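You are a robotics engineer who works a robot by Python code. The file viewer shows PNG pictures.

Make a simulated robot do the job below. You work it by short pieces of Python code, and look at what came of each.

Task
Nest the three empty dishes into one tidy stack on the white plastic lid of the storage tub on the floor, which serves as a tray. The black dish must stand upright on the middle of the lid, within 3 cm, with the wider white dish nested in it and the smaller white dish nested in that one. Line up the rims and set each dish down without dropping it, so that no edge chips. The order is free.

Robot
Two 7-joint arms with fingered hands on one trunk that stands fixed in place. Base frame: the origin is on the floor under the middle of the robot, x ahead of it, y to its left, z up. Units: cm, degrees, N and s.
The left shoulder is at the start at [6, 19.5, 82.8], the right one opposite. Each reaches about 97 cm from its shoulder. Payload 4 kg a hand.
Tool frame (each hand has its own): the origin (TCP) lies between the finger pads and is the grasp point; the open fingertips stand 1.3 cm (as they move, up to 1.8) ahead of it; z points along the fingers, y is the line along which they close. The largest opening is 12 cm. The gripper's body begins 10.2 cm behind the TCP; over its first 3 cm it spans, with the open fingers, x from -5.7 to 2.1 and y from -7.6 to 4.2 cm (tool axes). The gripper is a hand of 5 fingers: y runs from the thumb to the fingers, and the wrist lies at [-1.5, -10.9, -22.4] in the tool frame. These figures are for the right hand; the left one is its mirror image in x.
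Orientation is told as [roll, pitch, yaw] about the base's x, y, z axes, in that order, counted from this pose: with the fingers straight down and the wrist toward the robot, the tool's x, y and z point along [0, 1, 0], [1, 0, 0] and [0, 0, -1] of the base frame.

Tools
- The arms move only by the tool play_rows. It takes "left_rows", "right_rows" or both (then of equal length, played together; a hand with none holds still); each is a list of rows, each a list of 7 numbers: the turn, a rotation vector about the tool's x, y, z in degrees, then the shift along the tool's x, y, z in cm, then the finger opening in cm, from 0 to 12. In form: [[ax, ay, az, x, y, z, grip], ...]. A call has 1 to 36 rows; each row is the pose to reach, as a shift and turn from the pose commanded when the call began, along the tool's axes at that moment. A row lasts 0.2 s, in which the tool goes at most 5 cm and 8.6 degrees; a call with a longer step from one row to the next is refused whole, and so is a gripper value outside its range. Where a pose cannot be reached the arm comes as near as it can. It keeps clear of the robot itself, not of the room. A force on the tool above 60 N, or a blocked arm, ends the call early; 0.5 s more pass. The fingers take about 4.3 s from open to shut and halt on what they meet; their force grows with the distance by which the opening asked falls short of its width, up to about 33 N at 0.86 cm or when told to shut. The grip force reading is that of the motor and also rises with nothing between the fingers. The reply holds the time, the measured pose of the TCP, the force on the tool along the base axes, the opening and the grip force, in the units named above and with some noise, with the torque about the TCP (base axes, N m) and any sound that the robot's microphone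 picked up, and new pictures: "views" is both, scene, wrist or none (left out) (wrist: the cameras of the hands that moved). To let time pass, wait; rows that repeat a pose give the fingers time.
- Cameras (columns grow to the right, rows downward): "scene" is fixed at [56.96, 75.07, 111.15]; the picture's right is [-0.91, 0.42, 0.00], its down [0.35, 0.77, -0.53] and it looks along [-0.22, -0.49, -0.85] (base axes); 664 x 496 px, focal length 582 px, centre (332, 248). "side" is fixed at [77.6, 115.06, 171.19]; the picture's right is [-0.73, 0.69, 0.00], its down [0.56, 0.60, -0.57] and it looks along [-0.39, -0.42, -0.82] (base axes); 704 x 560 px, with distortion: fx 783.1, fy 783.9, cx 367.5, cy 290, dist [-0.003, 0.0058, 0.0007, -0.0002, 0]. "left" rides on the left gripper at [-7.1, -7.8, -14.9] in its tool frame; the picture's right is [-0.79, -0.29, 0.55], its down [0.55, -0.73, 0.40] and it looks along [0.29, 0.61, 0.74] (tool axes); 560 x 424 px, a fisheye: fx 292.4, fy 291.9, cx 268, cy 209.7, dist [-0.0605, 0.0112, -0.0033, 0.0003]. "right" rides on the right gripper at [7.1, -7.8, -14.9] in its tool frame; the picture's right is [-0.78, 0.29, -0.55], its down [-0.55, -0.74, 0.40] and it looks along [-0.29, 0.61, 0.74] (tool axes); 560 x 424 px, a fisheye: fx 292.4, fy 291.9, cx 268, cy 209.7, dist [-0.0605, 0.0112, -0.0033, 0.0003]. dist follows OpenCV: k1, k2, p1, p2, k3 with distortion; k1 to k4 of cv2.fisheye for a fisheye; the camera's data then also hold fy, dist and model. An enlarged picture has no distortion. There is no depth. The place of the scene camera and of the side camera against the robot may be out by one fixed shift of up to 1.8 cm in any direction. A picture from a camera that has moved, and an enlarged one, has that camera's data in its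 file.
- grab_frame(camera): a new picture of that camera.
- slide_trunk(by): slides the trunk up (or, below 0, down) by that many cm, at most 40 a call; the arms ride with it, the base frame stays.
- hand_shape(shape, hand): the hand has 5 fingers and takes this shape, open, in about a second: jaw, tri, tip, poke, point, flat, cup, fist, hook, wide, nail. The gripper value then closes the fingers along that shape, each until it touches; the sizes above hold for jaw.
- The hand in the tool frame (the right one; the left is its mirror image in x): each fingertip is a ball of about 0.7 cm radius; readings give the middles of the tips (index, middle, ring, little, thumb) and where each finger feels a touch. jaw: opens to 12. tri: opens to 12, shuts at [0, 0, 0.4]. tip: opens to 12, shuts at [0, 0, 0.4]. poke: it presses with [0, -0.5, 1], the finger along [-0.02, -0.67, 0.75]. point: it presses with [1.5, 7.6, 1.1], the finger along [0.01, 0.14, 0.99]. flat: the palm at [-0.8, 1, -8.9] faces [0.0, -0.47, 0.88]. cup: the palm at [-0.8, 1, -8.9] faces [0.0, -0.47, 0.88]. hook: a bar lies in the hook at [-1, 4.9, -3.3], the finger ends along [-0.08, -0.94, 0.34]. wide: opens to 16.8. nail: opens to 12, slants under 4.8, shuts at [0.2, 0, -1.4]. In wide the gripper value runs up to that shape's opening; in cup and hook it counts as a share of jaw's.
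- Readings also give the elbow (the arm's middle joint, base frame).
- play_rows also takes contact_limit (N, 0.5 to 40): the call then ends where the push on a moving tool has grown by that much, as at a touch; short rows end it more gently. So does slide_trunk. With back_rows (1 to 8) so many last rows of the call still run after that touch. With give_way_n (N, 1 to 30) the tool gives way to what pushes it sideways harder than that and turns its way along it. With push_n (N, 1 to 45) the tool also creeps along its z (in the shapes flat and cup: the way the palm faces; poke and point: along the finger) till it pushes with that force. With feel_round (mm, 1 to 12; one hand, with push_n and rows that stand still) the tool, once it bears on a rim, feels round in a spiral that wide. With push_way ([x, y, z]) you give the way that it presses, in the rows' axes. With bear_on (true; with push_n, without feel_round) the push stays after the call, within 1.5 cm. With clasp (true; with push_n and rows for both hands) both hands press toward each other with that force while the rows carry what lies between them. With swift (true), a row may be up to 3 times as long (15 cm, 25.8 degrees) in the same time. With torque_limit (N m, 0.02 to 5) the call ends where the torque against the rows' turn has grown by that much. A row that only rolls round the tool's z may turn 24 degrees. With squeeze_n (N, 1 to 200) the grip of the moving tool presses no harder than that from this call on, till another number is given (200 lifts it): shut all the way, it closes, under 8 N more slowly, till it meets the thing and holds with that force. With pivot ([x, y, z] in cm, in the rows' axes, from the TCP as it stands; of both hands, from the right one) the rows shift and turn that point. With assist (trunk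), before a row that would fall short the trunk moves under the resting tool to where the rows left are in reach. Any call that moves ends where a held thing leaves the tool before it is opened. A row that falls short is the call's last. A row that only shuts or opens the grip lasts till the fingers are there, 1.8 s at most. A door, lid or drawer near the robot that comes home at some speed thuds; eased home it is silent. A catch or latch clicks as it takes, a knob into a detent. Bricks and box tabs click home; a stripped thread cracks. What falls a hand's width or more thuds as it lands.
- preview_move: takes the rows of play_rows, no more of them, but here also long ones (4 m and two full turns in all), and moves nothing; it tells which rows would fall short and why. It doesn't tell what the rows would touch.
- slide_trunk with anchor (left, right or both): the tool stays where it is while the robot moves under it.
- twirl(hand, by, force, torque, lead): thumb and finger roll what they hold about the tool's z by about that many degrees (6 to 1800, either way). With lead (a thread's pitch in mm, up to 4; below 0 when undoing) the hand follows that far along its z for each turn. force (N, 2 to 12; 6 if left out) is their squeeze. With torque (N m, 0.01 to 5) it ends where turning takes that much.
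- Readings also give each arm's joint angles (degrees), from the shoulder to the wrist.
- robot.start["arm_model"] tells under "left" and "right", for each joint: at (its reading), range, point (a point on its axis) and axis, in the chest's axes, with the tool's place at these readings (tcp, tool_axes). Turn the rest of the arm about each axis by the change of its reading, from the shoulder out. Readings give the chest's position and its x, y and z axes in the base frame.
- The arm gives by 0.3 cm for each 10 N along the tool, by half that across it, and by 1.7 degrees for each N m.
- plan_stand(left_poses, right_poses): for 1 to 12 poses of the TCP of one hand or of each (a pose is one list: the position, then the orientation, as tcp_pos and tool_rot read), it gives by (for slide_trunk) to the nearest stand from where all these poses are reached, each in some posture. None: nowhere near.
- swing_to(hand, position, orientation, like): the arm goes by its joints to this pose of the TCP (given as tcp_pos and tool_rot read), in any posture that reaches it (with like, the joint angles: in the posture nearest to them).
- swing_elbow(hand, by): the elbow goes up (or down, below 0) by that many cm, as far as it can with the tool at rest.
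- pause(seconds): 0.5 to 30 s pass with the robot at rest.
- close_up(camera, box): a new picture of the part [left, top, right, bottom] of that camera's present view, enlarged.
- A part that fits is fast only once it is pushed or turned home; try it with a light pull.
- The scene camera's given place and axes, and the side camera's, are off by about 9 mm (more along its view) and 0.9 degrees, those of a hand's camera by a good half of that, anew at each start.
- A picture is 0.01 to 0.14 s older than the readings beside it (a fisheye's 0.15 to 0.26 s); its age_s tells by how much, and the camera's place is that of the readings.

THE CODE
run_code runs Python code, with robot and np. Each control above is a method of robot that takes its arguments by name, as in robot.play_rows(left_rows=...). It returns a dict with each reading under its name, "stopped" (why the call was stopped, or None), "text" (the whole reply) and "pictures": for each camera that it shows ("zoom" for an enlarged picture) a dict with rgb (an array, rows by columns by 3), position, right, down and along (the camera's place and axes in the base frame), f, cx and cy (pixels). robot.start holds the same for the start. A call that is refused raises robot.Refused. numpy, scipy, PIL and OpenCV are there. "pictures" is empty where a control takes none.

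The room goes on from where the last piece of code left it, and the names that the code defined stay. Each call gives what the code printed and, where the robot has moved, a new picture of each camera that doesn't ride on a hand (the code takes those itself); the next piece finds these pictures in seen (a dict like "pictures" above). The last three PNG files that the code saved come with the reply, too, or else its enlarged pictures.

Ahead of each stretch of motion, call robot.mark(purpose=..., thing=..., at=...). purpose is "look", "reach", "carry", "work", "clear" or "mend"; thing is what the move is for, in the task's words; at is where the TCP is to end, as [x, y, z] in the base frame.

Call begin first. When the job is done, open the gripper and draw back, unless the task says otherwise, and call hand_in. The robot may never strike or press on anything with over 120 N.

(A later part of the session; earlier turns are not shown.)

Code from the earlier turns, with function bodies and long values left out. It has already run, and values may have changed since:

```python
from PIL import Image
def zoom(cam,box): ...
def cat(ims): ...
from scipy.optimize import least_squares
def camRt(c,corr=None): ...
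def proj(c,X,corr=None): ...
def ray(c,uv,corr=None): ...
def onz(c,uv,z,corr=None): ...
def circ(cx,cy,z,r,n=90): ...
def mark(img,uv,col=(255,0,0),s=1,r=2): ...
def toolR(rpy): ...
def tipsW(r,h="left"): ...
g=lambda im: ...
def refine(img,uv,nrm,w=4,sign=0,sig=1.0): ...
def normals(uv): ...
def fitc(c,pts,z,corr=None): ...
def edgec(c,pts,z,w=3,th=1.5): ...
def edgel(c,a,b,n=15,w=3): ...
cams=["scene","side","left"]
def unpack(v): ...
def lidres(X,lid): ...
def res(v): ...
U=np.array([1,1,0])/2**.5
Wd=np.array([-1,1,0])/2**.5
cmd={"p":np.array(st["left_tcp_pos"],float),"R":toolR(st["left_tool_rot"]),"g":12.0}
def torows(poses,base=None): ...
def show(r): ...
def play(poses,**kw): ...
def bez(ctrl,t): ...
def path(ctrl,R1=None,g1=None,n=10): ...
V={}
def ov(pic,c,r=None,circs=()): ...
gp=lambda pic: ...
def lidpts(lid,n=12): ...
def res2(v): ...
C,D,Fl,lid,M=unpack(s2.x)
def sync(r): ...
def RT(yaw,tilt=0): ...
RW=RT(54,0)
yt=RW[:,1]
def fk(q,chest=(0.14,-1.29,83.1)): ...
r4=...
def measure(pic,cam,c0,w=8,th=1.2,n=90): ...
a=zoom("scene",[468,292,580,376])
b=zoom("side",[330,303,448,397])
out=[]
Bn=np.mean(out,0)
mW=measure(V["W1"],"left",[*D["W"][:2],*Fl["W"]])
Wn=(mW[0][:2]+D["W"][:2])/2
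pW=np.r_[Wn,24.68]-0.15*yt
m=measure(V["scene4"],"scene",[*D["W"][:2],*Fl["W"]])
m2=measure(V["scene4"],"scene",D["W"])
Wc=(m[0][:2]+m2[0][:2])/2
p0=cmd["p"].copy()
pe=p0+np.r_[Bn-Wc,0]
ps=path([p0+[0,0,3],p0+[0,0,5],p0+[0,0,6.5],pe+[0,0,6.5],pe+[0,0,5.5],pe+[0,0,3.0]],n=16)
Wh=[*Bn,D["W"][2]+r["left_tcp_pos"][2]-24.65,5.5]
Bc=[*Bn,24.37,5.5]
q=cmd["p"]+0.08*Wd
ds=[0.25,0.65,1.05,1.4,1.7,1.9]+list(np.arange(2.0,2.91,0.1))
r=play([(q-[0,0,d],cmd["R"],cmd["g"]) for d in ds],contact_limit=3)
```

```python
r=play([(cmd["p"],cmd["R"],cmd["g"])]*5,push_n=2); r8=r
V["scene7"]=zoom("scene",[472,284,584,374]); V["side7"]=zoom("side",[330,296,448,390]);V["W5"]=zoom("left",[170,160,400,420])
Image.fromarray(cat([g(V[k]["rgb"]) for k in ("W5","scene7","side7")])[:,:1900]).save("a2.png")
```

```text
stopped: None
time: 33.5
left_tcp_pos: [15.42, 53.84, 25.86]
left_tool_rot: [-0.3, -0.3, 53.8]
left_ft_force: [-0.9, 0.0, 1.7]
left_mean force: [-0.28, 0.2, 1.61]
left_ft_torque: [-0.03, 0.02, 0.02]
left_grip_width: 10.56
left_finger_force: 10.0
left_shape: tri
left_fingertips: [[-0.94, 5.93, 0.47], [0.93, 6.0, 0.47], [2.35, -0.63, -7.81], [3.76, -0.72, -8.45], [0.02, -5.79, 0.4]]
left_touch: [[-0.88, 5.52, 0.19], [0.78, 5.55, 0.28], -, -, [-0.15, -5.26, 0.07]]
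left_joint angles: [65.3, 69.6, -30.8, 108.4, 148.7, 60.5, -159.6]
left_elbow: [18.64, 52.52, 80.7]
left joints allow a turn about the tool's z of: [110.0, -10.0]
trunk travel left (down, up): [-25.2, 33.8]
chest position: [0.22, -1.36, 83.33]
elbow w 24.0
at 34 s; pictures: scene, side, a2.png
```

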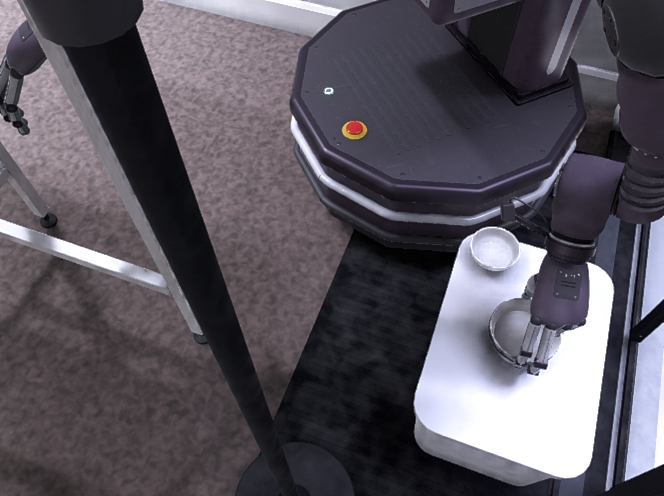

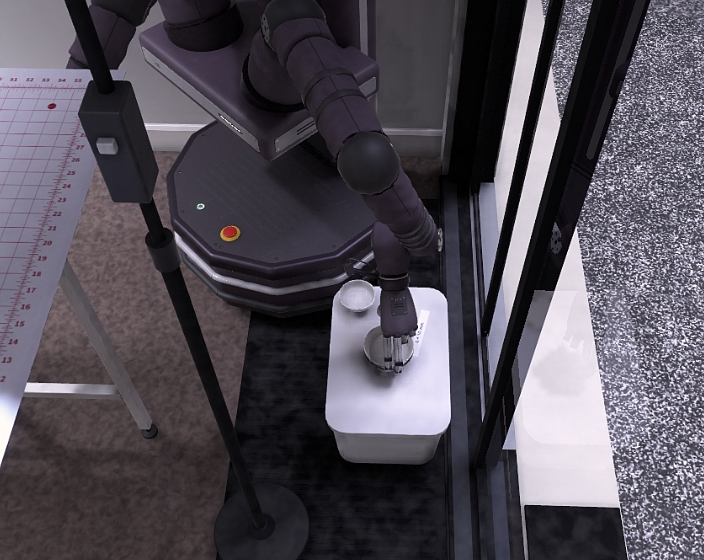

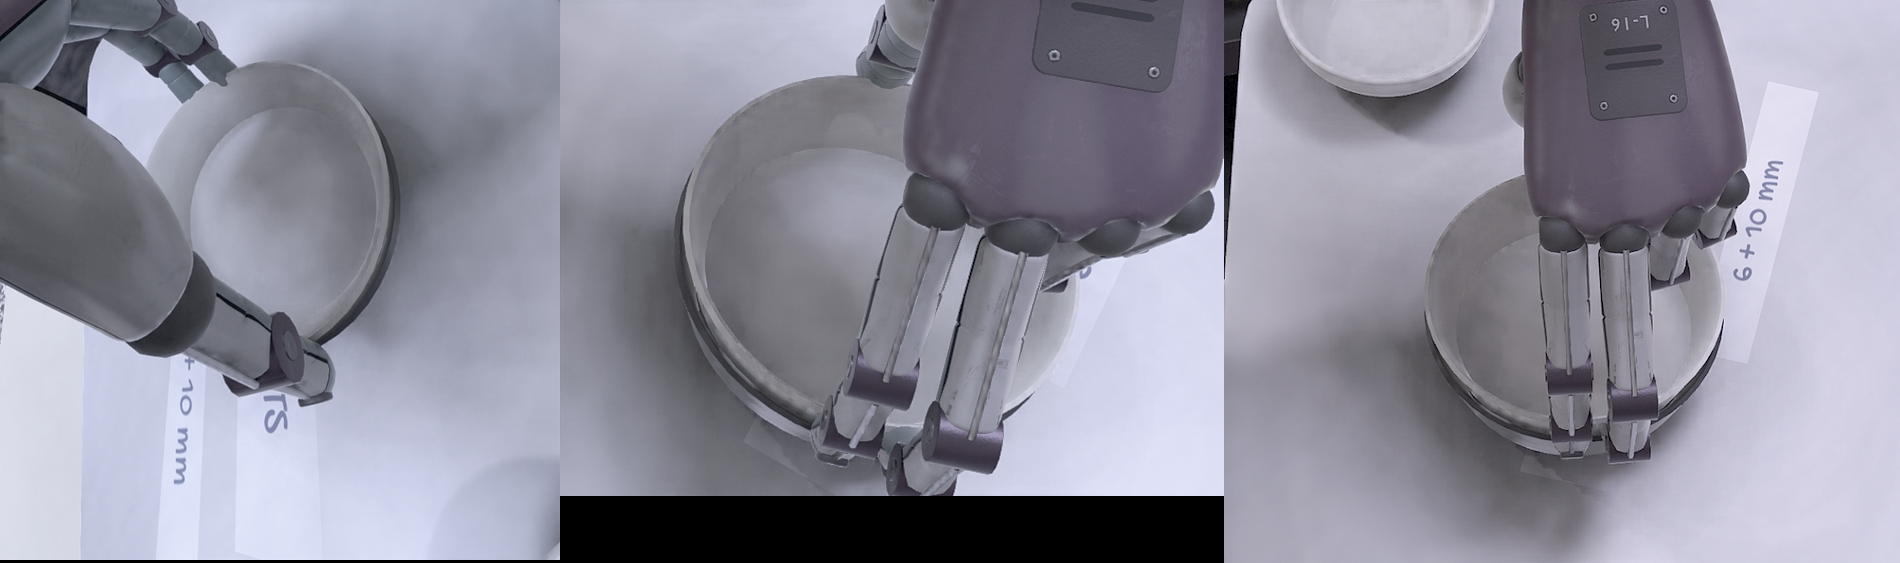

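```python
sync(r8); p0=cmd["p"].copy()
RS=RT(45,0); pS=np.r_[D["S"][:2],25.0]-0.1*RS[:,1]
ps=path([p0+[0,0,3],p0+[0,0,4.5],p0+[0,0,5],pS+[0,0,6],pS+[0,0,4.5],pS+[0,0,2.0]],RS,n=15)
pv=robot.preview_move(left_rows=torows(ps+[(pS,RS,10)]))["text"]; print(pv)
assert "every row is in reach" in pv
robot.mark(purpose="clear",thing="wider white dish",at=[float(x) for x in p0])
r=play([(p0,cmd["R"],x) for x in (11.2,12)])
ft=np.array(r["left_fingertips"])
if ft[0,1]-ft[4,1]>12.8 and "left_touch" not in r:
    sync(r); p0=cmd["p"].copy()
    ps=path([p0+[0,0,3],p0+[0,0,4.5],p0+[0,0,5],pS+[0,0,6],pS+[0,0,4.5],pS+[0,0,2.0]],RS,n=15)
    gs=[12]*6+[11.6,11.2,10.8,10.4]+[10.0]*5
    ps=[(p,R,x) for (p,R,_),x in zip(ps,gs)]
    robot.mark(purpose="reach",thing="smaller white dish",at=[float(x) for x in pS])
    r=play(ps); r9=r
    V["S1"]=zoom("left",[220,190,380,380]); V["scene8"]=zoom("scene",[470,288,582,372]); V["side8"]=zoom("side",[330,300,448,394])
    Image.fromarray(cat([ov(V["S1"],"left",r,[D["S"]]),V["scene8"]["rgb"],V["side8"]["rgb"]])[:,:1900]).save("a2.png")
```

```text
every row is in reach
left fingertips at the last pose, as now bent (base frame): [[15.5, 42.3, 24.4], [14.3, 43.7, 24.4], [8.6, 40.1, 32.7], [7.6, 41.0, 33.3], [6.6, 34.7, 24.5]]
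stopped: None
time: 35.4
left_tcp_pos: [15.41, 53.84, 25.83]
left_tool_rot: [-0.3, -0.3, 53.9]
left_ft_force: [0.0, -0.1, 0.1]
left_mean force: [-0.2, -0.17, 0.56]
left_ft_torque: [-0.02, -0.01, -0.01]
left_grip_width: 11.89
left_finger_force: 0.1
left_shape: tri
left_fingertips: [[-0.9, 6.7, 0.5], [0.93, 6.69, 0.55], [2.39, -1.01, -6.6], [3.68, -1.13, -7.4], [0.06, -6.65, 0.18]]
left_joint angles: [65.3, 69.7, -30.8, 108.4, 148.8, 60.6, -159.6]
left_elbow: [18.35, 52.66, 80.38]
left joints allow a turn about the tool's z of: [110.0, -10.0]
trunk travel left (down, up): [-25.2, 33.8]
chest position: [0.22, -1.35, 83.33]
elbow w 24.3
stopped: None
time: 38.7
left_tcp_pos: [10.77, 38.77, 26.99]
left_tool_rot: [0.2, -0.1, 45.1]
left_ft_force: [-0.8, 0.3, 0.5]
left_ft_torque: [0.03, 0.01, 0.02]
left_grip_width: 10.06
left_finger_force: 0.1
left_shape: tri
left_fingertips: [[-0.97, 5.69, 0.46], [0.88, 5.74, 0.52], [2.39, -1.01, -6.6], [3.71, -1.06, -7.36], [-0.18, -5.78, 0.37]]
left_joint angles: [58.4, 84.1, -38.8, 124.9, 153.7, 88.9, -166.8]
left_elbow: [22.57, 49.15, 73.06]
left joints allow a turn about the tool's z of: [70.0, -20.0]
trunk travel left (down, up): [-25.2, 33.8]
chest position: [0.13, -1.24, 83.31]
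elbow w 18.8
at 39 s; pictures: scene, side, a2.png
```

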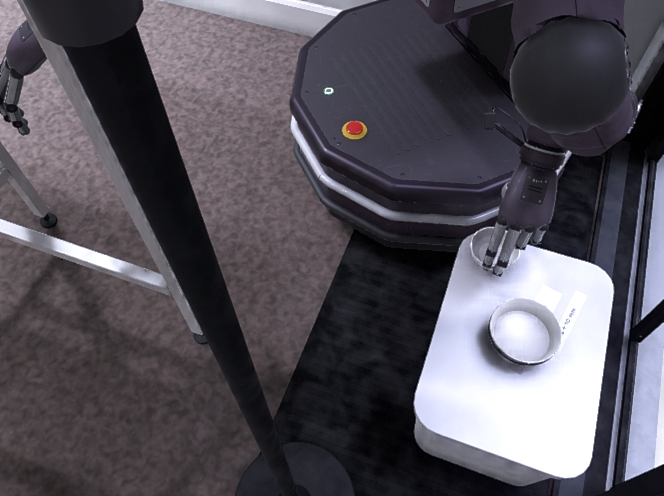

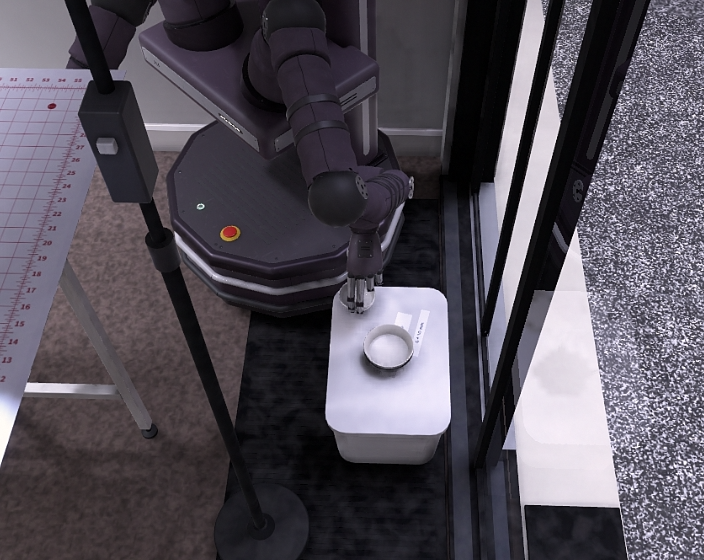

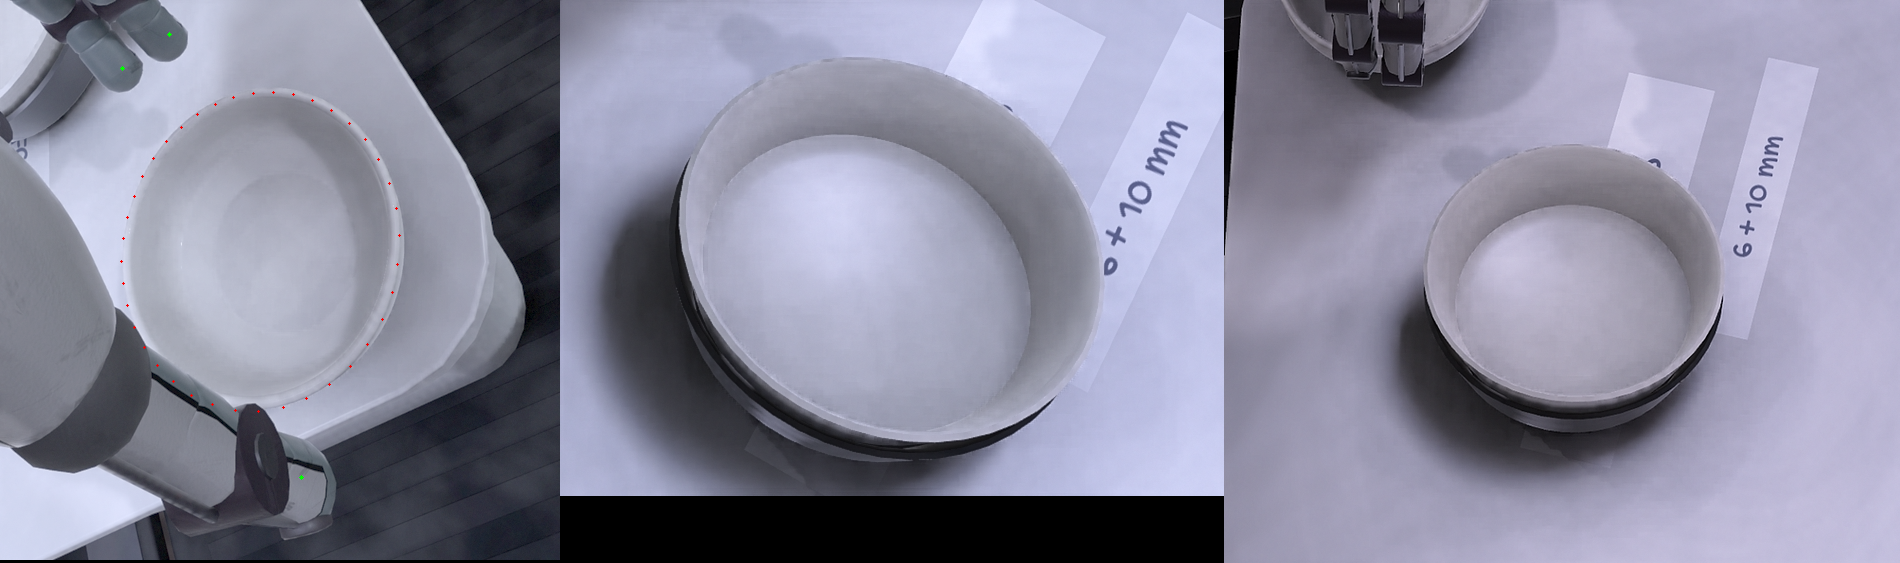

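```python
out=[]
for pic,cam in ((V["scene8"],"scene"),(V["side8"],"side")):
    for c0 in ([*Bn,25.57,5.5],[*Bn,23.17,4.34]):
        m=measure(pic,cam,c0,w=5); print(cam,m); out.append(m[0][:2])
Wn2=np.mean(out,0); print(Wn2,Bn)
mS=measure(V["S1"],"left",D["S"]+[0.08,0.03,0,0],w=4,th=0.8); print(mS)
Sn=(mS[0][:2]+D["S"][:2])/2
assert np.linalg.norm(Sn-D["S"][:2])<0.25
sync(r9); pS=np.r_[Sn,24.95]-0.1*RS[:,1]+0.05*RS[:,0]
robot.mark(purpose="reach",thing="smaller white dish",at=[float(x) for x in pS])
r=play(path([pS],RS,n=5),contact_limit=4)
if not r["stopped"]:
    r=play([(cmd["p"],cmd["R"],x) for x in (9.2,8.6,8.0,7.5,7.2)],squeeze_n=8)
r10=r; print(tipsW(r))
V["S2"]=zoom("left",[200,180,360,390]); V["scene9"]=zoom("scene",[440,205,552,295]); V["side9"]=zoom("side",[299,251,417,345])
Image.fromarray(cat([ov(V["S2"],"left",r,[D["S"]]),ov(V["scene9"],"scene",r,[D["S"]]),ov(V["side9"],"side",r,[D["S"]])])[:,:1900]).save("a2.png")
```

```text
scene (array([15.49, 54.05,  5.49]), 69)
scene (array([15.48, 54.06,  4.34]), 77)
side (array([15.5 , 54.04,  5.47]), 57)
side (array([15.5 , 54.06,  4.34]), 73)
[15.49 54.05] [15.5  54.14]
(array([10.89, 38.84,  4.22]), 61)
stopped: None
time: 40.4
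left_tcp_pos: [10.64, 38.78, 24.9]
left_tool_rot: [0.1, -0.1, 45.1]
left_ft_force: [-0.4, -0.1, -0.1]
left_ft_torque: [0.0, -0.02, -0.02]
left_grip_width: 10.06
left_finger_force: 0.0
left_shape: tri
left_fingertips: [[-0.97, 5.69, 0.46], [0.88, 5.74, 0.52], [2.39, -1.01, -6.6], [3.71, -1.06, -7.36], [-0.18, -5.78, 0.37]]
left_joint angles: [59.1, 86.7, -37.8, 121.4, 155.1, 87.8, -166.5]
left_elbow: [22.18, 48.61, 71.64]
left joints allow a turn about the tool's z of: [70.0, -20.0]
trunk travel left (down, up): [-25.2, 33.8]
chest position: [0.13, -1.25, 83.31]
elbow w 18.7
stopped: None
time: 43.0
left_tcp_pos: [10.62, 38.76, 24.88]
left_tool_rot: [0.2, -0.1, 45.1]
left_ft_force: [-0.1, 0.0, -1.2]
left_mean force: [0.04, -0.05, 0.01]
left_ft_torque: [0.0, -0.01, 0.0]
left_grip_width: 8.21
left_finger_force: 7.5
left_shape: tri
left_fingertips: [[-0.72, 4.62, 0.48], [0.88, 4.67, 0.38], [2.46, -0.68, -7.78], [3.83, -0.66, -8.31], [-0.02, -4.64, 0.5]]
left_touch: [[-0.77, 4.16, 0.44], [0.63, 4.16, 0.43], -, -, [-0.15, -4.12, 0.23]]
left_joint angles: [59.1, 86.8, -37.8, 121.4, 155.1, 87.9, -166.5]
left_elbow: [22.18, 48.61, 71.64]
left joints allow a turn about the tool's z of: [70.0, -20.0]
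trunk travel left (down, up): [-25.2, 33.8]
chest position: [0.13, -1.24, 83.31]
elbow w 18.7
[[14.39 41.53 24.41]
 [13.29 42.69 24.51]
 [ 8.41 39.99 32.67]
 [ 7.45 40.97 33.2 ]
 [ 7.36 35.46 24.37]]
at 43 s; pictures: scene, side, a2.png
```

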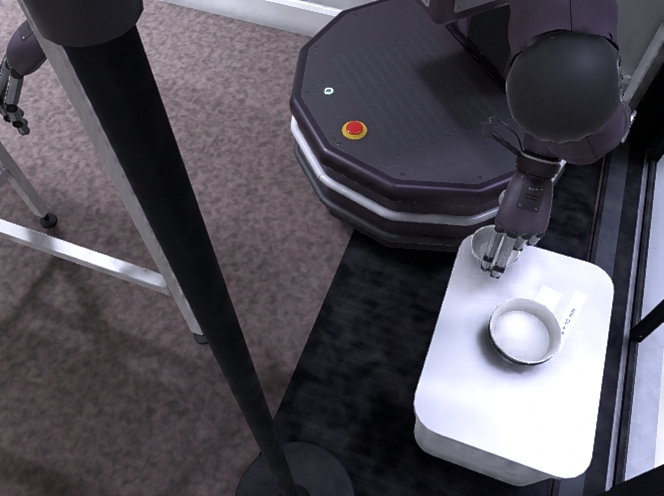

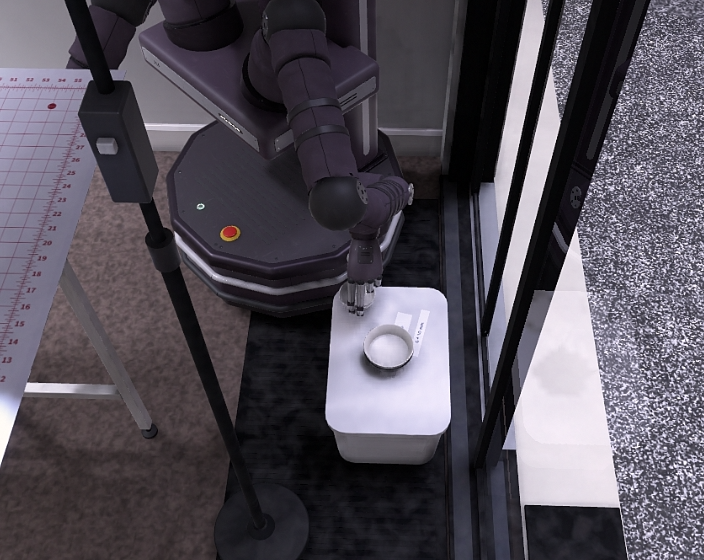

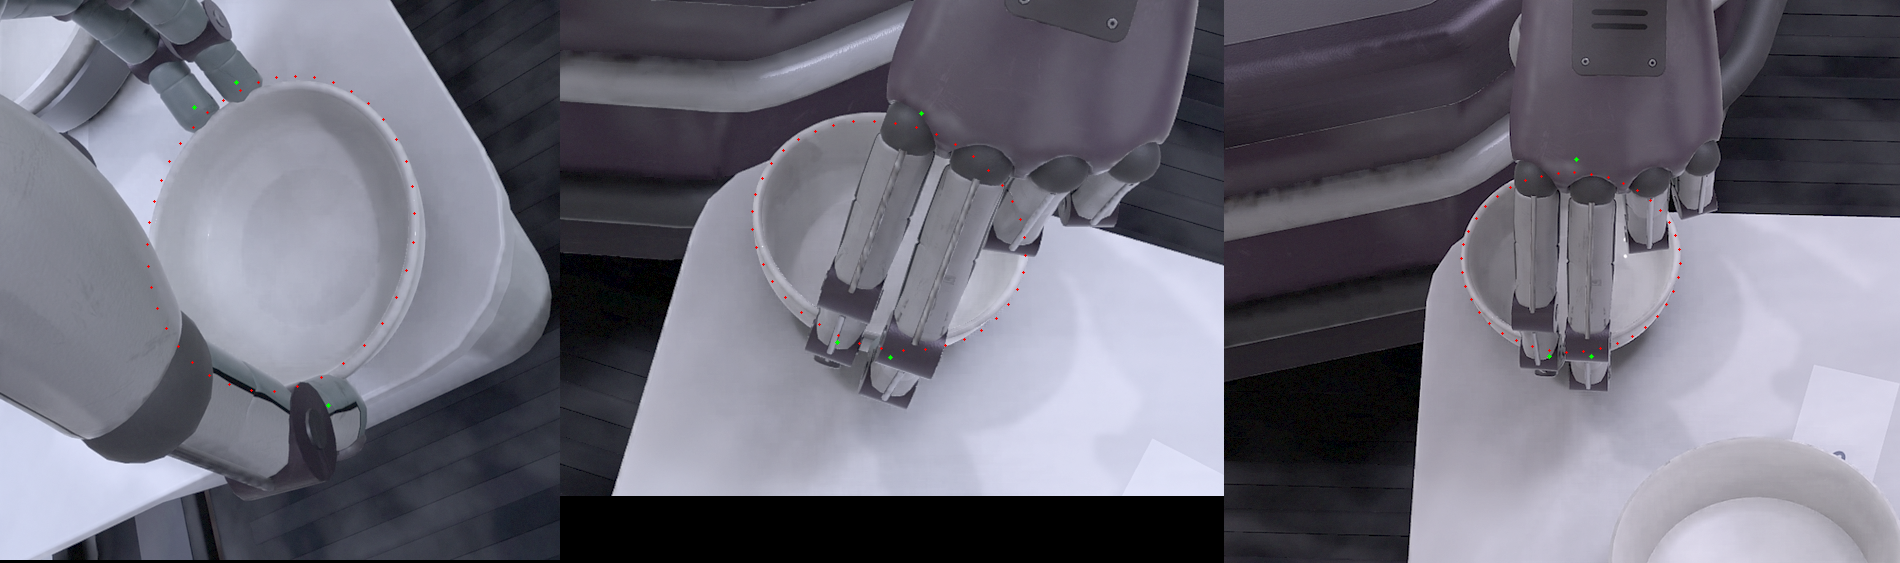

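```python
ms=[measure(V["scene9"],"scene",D["S"]+[-0.1,-0.1,0,0],w=3),measure(V["side9"],"side",D["S"]+[-0.1,-0.1,0,0],w=3),measure(V["S2"],"left",D["S"]+[0,-0.15,0,0],w=4,th=0.8)]; print(ms)
Sc=np.mean([m[0][:2] for m in ms],0); print(Sc); assert np.linalg.norm(Sc-D["S"][:2])<0.4
sync(r10); p0=cmd["p"].copy(); pe=p0+np.r_[Wn2-Sc,0]
ps=path([p0+[0,0,3],p0+[0,0,5.5],p0+[0,0,7.5],pe+[0,0,8],pe+[0,0,6.5],pe+[0,0,4.0]],n=17)
print(np.array([p[0]-p0 for p in ps]))
robot.mark(purpose="carry",thing="smaller white dish",at=[float(x) for x in pe+[0,0,1.8]])
r=play(ps); r11=r
V["S3"]=zoom("left",[200,180,390,390]); V["scene10"]=zoom("scene",[472,284,584,374]); V["side10"]=zoom("side",[330,296,448,390])
Sh=[*Wn2,D["S"][2]+r["left_tcp_pos"][2]-24.88,4.21]; Wc_=[*Wn2,25.57,5.5]
Image.fromarray(cat([ov(V["S3"],"left",r,[Sh,Wc_]),ov(V["scene10"],"scene",r,[Sh,Wc_]),ov(V["side10"],"side",r,[Sh,Wc_])])[:,:1900]).save("a2.png")
```

```text
[(array([10.65, 38.65,  4.21]), 38), (array([10.62, 38.62,  4.22]), 41), (array([10.67, 38.66,  4.2 ]), 55)]
[10.65 38.64]
[[ 0.    0.    0.18]
 [ 0.    0.    0.68]
 [ 0.    0.01  1.43]
 [ 0.02  0.07  2.37]
 [ 0.1   0.3   3.4 ]
 [ 0.29  0.92  4.45]
 [ 0.67  2.14  5.4 ]
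 [ 1.28  4.09  6.17]
 [ 2.08  6.62  6.67]
 [ 2.95  9.38  6.86]
 [ 3.73 11.87  6.73]
 [ 4.31 13.72  6.34]
 [ 4.65 14.8   5.76]
 [ 4.8  15.27  5.12]
 [ 4.84 15.4   4.55]
 [ 4.84 15.41  4.15]
 [ 4.84 15.41  4.  ]]
stopped: None
time: 46.9
left_tcp_pos: [15.64, 54.28, 28.79]
left_tool_rot: [0.0, 0.3, 45.0]
left_ft_force: [-0.2, -1.0, -1.4]
left_ft_torque: [0.0, 0.05, 0.01]
left_grip_width: 8.21
left_finger_force: 7.6
left_shape: tri
left_fingertips: [[-0.72, 4.62, 0.48], [0.88, 4.67, 0.38], [2.46, -0.68, -7.78], [3.83, -0.66, -8.31], [-0.02, -4.64, 0.5]]
left_touch: [[-0.8, 4.03, 0.38], [0.72, 4.08, 0.36], -, -, [-0.06, -4.19, 0.34]]
left_joint angles: [53.1, 71.2, -44.9, 110.2, 143.0, 65.9, -149.9]
left_elbow: [24.6, 49.68, 81.27]
left joints allow a turn about the tool's z of: [100.0, -20.0]
trunk travel left (down, up): [-25.2, 33.8]
chest position: [0.2, -1.32, 83.29]
elbow w 17.7
at 47 s; pictures: scene, side, a2.png
```

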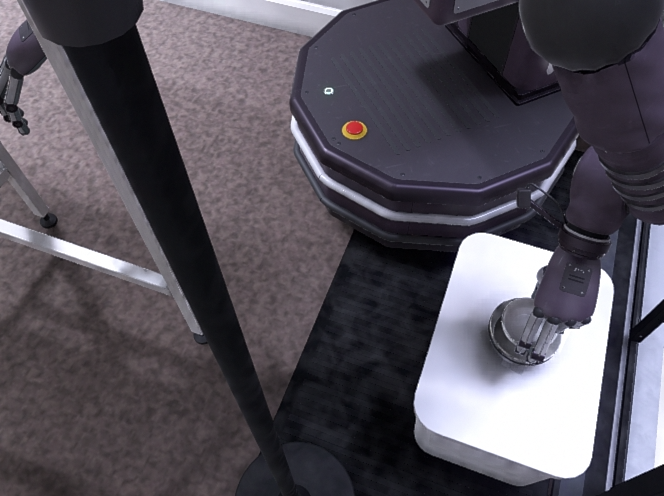

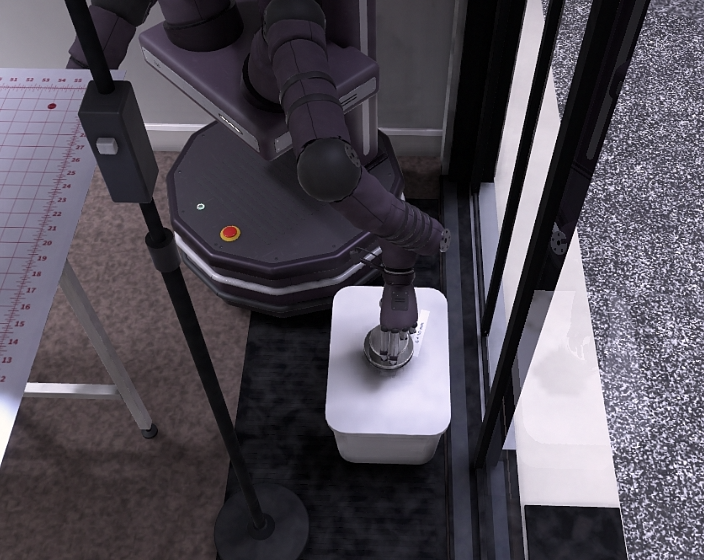

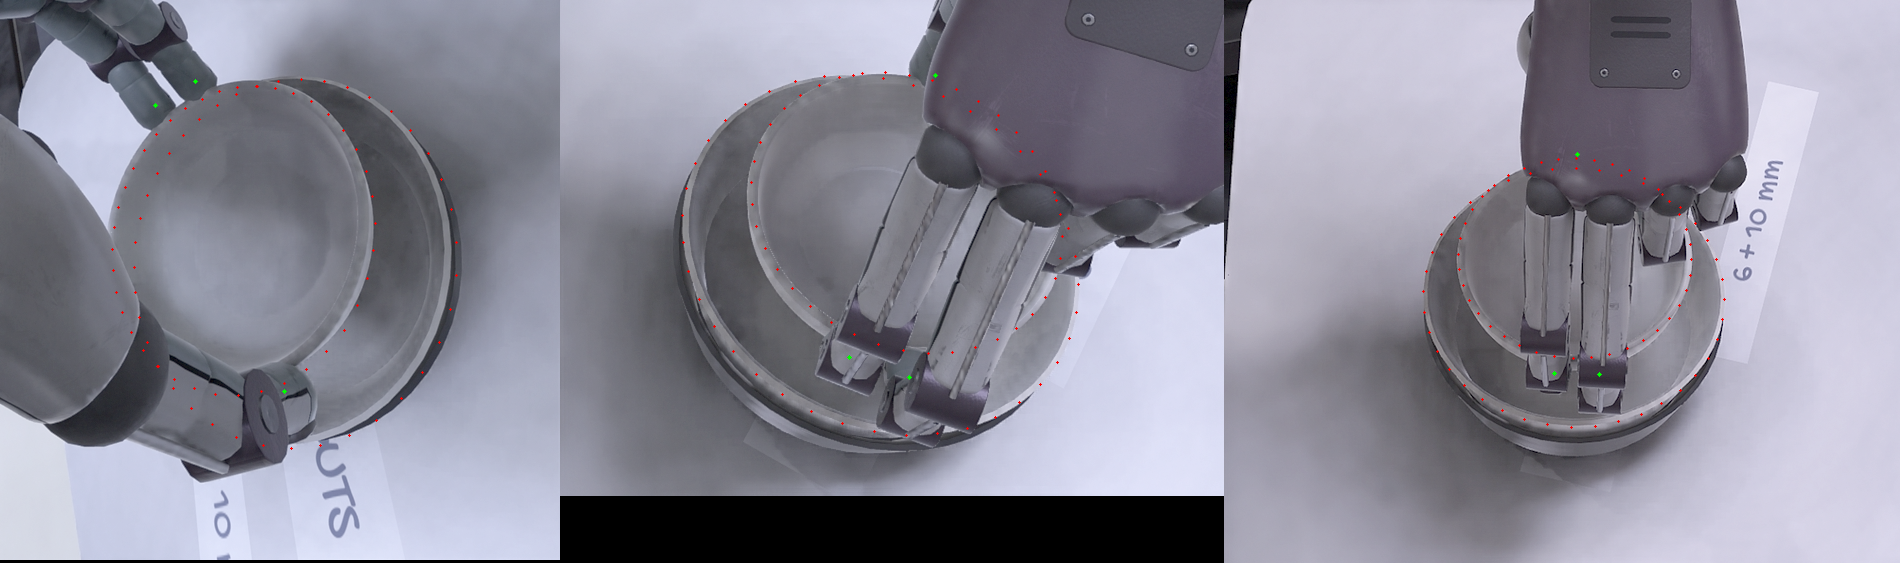

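```python
q=cmd["p"]-0.12*U
ds=[0.25,0.65,1.05,1.35,1.55]+list(np.arange(1.7,2.75,0.08))
r=play([(q-[0,0,d],cmd["R"],cmd["g"]) for d in ds],contact_limit=2.5); r12=r
V["S4"]=zoom("left",[200,180,390,390]); V["scene11"]=zoom("scene",[472,284,584,374]); V["side11"]=zoom("side",[330,296,448,390])
Sh=[*Wn2,D["S"][2]+r["left_tcp_pos"][2]-24.88,4.21]
Image.fromarray(cat([ov(V["S4"],"left",r,[Sh]),ov(V["scene11"],"scene",r,[Sh]),ov(V["side11"],"side",r,[Sh])])[:,:1900]).save("a2.png")
```

```text
stopped: stopped in row 12 (left hand): the force on the tool changed by as much as was asked; the commanded pose now lies on the row's line, as far along as the tool got
time: 49.8
left_tcp_pos: [15.43, 54.23, 26.88]
left_tool_rot: [0.0, 0.4, 45.0]
left_ft_force: [0.0, -0.3, -1.0]
left_ft_torque: [0.03, 0.01, 0.0]
left_grip_width: 7.82
left_finger_force: 8.3
left_shape: tri
left_fingertips: [[-0.98, 4.51, 0.4], [0.88, 4.67, 0.38], [2.46, -0.68, -7.78], [3.83, -0.66, -8.31], [-0.04, -4.8, 0.5]]
left_touch: [[-0.79, 4.03, 0.46], [0.71, 4.12, 0.46], -, -, [-0.02, -4.19, 0.32]]
left_joint angles: [54.0, 73.9, -44.1, 107.6, 144.4, 65.7, -150.0]
left_elbow: [24.05, 49.58, 79.65]
left joints allow a turn about the tool's z of: [100.0, -20.0]
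trunk travel left (down, up): [-25.2, 33.8]
chest position: [0.2, -1.32, 83.29]
stopped in row 12 (left hand): the force on the tool changed by as much as was asked; the commanded pose now lies on the row's line, as far along as the tool got
elbow w 18.1
at 50 s; pictures: scene, side, a2.png
```

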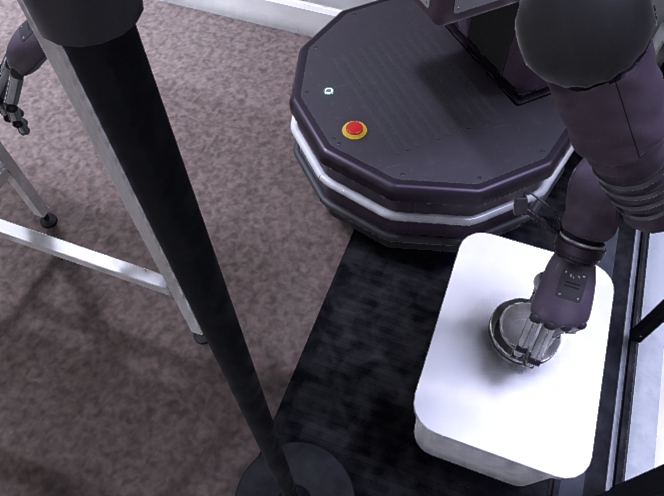

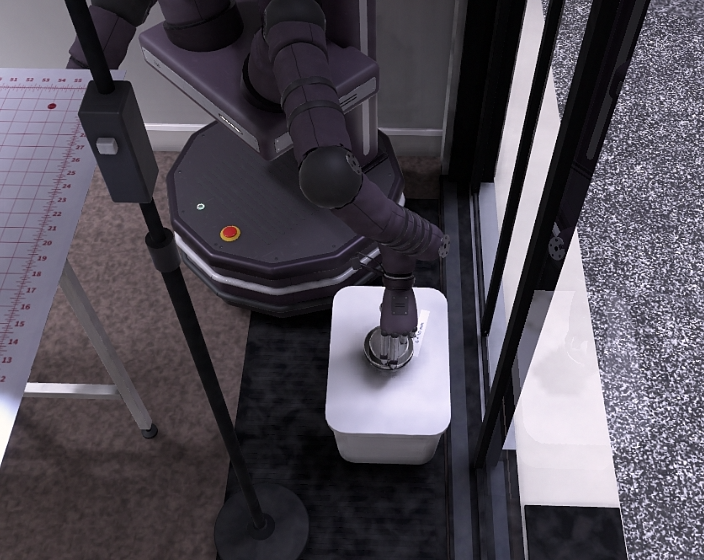

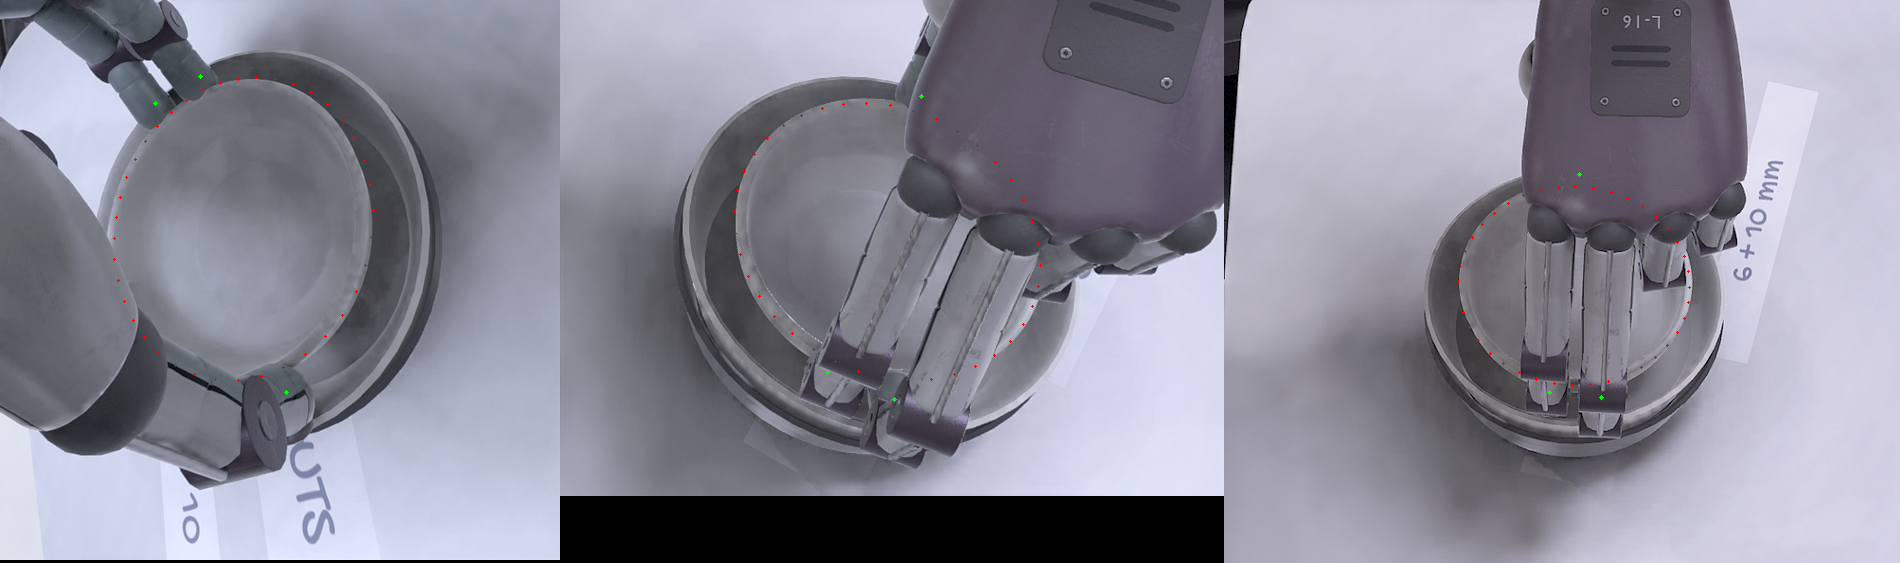

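```python
r=play([(cmd["p"],cmd["R"],cmd["g"])]*3,push_n=1.5); r13=r
if r["left_mean force"][2]>-0.2:
    sync(r); p0=cmd["p"].copy(); pend=np.array([13.0,50.0,42.0])
    robot.mark(purpose="clear",thing="smaller white dish",at=[float(x) for x in pend])
    r=play([(p0,cmd["R"],8.6),(p0+[0,0,0.1],cmd["R"],9.3)])
    ft=np.array(r["left_fingertips"])
    if ft[0,1]-ft[4,1]>10.2 and r["left_finger_force"]<1.5:
        sync(r); p0=cmd["p"].copy()
        r=play(path([p0+[0,0,5],p0+[0,0,10],pend],g1=11.5,n=11))
        V["sceneF"]=zoom("scene",[470,288,582,372]); V["sideF"]=zoom("side",[330,300,448,394]); V["leftF"]=zoom("left",[250,220,420,390])
        Image.fromarray(cat([V[k]["rgb"] for k in ("leftF","sceneF","sideF")])[:,:1900]).save("a2.png")
```

```text
stopped: None
time: 50.5
left_tcp_pos: [15.42, 54.09, 26.84]
left_tool_rot: [0.0, 0.4, 45.0]
left_ft_force: [0.4, -0.7, 1.3]
left_mean force: [-0.08, 0.13, 0.3]
left_ft_torque: [-0.07, 0.1, -0.01]
left_grip_width: 7.88
left_finger_force: 8.2
left_shape: tri
left_fingertips: [[-0.9, 4.58, 0.34], [0.88, 4.67, 0.38], [2.46, -0.68, -7.78], [3.83, -0.66, -8.31], [-0.04, -4.8, 0.5]]
left_touch: [[-0.85, 3.99, 0.43], [0.75, 4.13, 0.43], -, -, [0.03, -4.46, 0.45]]
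left_joint angles: [54.0, 74.0, -44.1, 107.6, 144.5, 65.7, -150.0]
left_elbow: [24.2, 49.67, 79.64]
left joints allow a turn about the tool's z of: [100.0, -20.0]
trunk travel left (down, up): [-25.2, 33.8]
chest position: [0.2, -1.33, 83.3]
elbow w 18.0
stopped: None
time: 52.0
left_tcp_pos: [15.46, 54.14, 26.86]
left_tool_rot: [0.0, 0.3, 45.1]
left_ft_force: [-0.6, -1.4, 0.7]
left_ft_torque: [-0.04, 0.0, 0.01]
left_grip_width: 9.42
left_finger_force: 0.0
left_shape: tri
left_fingertips: [[-0.9, 5.37, 0.38], [0.86, 5.68, 0.54], [2.39, -1.02, -6.73], [3.68, -1.08, -7.37], [-0.03, -5.41, 0.34]]
left_touch: [-, [1.33, 5.97, 0.99], -, -, -]
left_joint angles: [54.0, 74.0, -44.1, 107.5, 144.5, 65.8, -150.0]
left_elbow: [24.2, 49.67, 79.64]
left joints allow a turn about the tool's z of: [100.0, -20.0]
trunk travel left (down, up): [-25.2, 33.8]
chest position: [0.2, -1.32, 83.29]
elbow w 18.0
stopped: None
time: 54.6
left_tcp_pos: [12.97, 50.09, 41.93]
left_tool_rot: [0.0, 0.3, 45.1]
left_ft_force: [0.0, -0.6, 0.4]
left_ft_torque: [0.01, 0.02, -0.01]
left_grip_width: 11.46
left_finger_force: 0.0
left_shape: tri
left_fingertips: [[-0.79, 6.32, 0.52], [0.79, 6.42, 0.37], [2.38, -0.98, -6.55], [3.68, -1.08, -7.37], [0.01, -6.51, 0.23]]
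left_joint angles: [47.3, 53.4, -55.1, 131.4, 131.7, 70.9, -153.3]
left_elbow: [23.58, 48.44, 93.13]
left joints allow a turn about the tool's z of: [70.0, -40.0]
trunk travel left (down, up): [-25.2, 33.8]
chest position: [0.17, -1.25, 83.36]
elbow w 17.6
at 55 s; pictures: scene, side, a2.png
```

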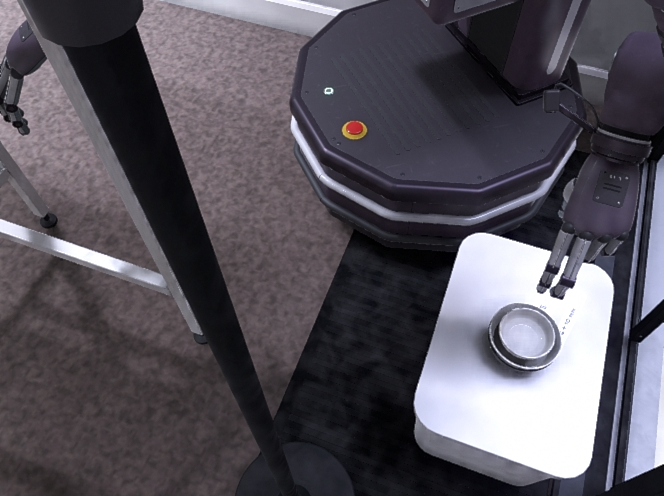

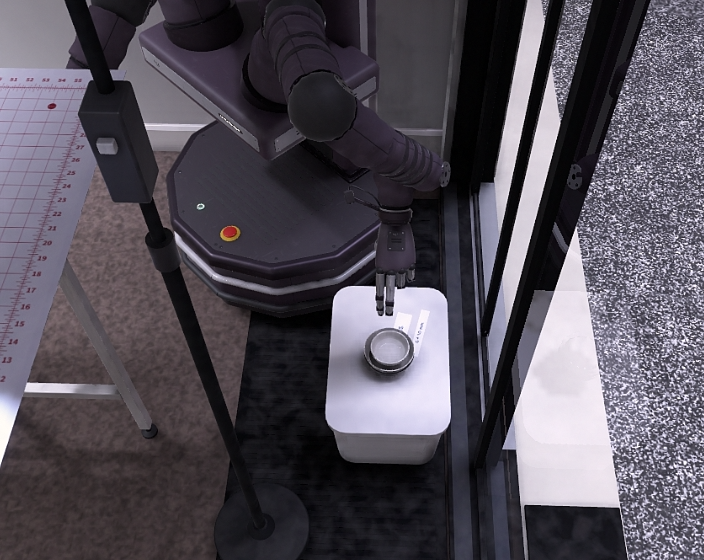

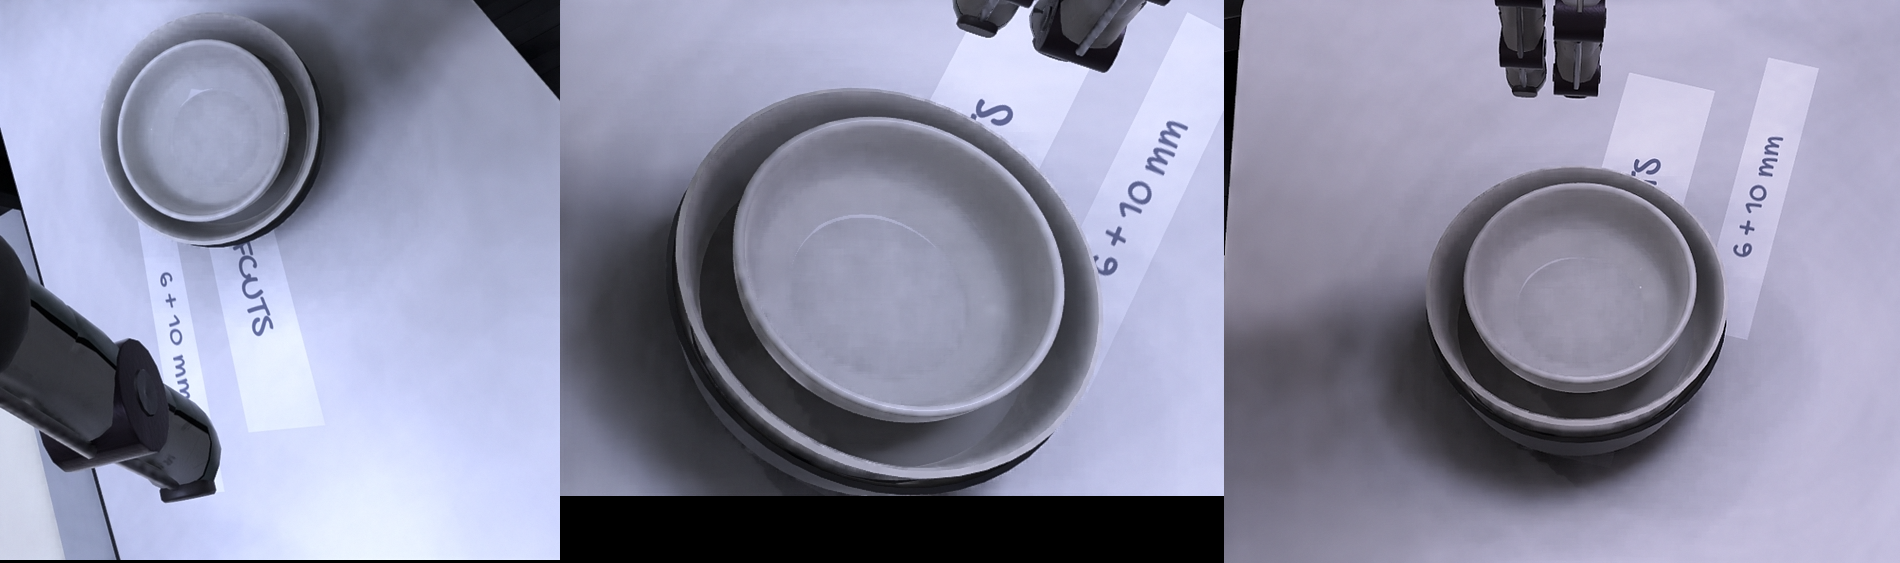

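```python
fin={"S":{"scene":[(312,117),(173,250),(504,290),(360,416)],"side":[(355,183),(240,283),(472,283),(355,383)],"left":[(205,40),(118,130),(289,130),(203,221)]},
"W":{"scene":[(290,88),(116,250),(540,315),(365,479)],"side":[(350,167),(202,295),(502,295),(352,427)],"left":[(210,12),(100,130),(319,130),(212,245)]}}
pic={"scene":V["sceneF"],"side":V["sideF"],"left":V["leftF"]}; R_={}
for d,z0,r0 in (("S",26.3,4.2),("W",25.57,5.5)):
    ee={c:edgec(pic[c],fin[d][c],z0,th=1.0)[0] for c in cams}
    def rs(v):
        n=np.array([np.tan(np.radians(v[4])),np.tan(np.radians(v[5])),1]);o=[]
        for c in cams:
            p,dd=ray(pic[c],ee[c],C[c]);X=p+dd*(((v[:3]-p)@n)/(dd@n))[:,None];o.append(np.linalg.norm(X-v[:3],axis=1)-v[3])
        return np.concatenate(o)
    f=least_squares(rs,[16,55,z0,r0,0,0],loss="soft_l1",f_scale=0.05);R_[d]=f.x;print(d,f.x,f.fun.std())
# black rim: visible left and near edge
eb=[("scene",[(106,285),(126,194),(490,437)]),("side",[(205,335),(502,328),(352,443)]),("left",[(324,140),(225,247)])]
X=np.vstack([onz(pic[c],u,24.37,C[c]) for c,u in eb])[:,:2]
f=least_squares(lambda v:np.linalg.norm(X-v,axis=1)-5.49,[16,55]);print("B",f.x,f.fun)
print("B from lid middle",np.linalg.norm(f.x-lid[:2]),"W-B",np.linalg.norm(R_["W"][:2]-f.x),"S-W",np.linalg.norm(R_["S"][:2]-R_["W"][:2]))
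k=zoom("side",[305,265,475,455]); im=k["rgb"].copy(); mark(im,proj(k,lidpts(lid)[0],C["side"]),r=1); Image.fromarray(im).save("fin.png")
```

```text
S [15.8  54.66 25.95  4.23 -0.02 -0.46] 0.0595475354254629
W [16.1  54.76 25.48  5.51 -1.36  0.52] 0.05446496528714434
B [16.07 54.82] [ 0.02 -0.05  0.02 -0.01  0.03  0.04  0.11  0.  ]
B from lid middle 0.8318767035415285 W-B 0.06430519950062026 S-W 0.316051985814726
at 55 s; pictures: fin.png
```

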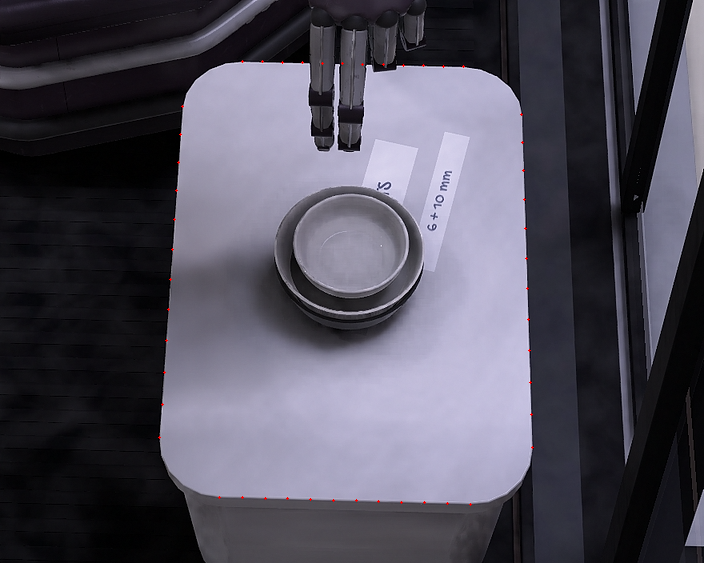

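Request:
hand_in()

```text
Handed in.
```

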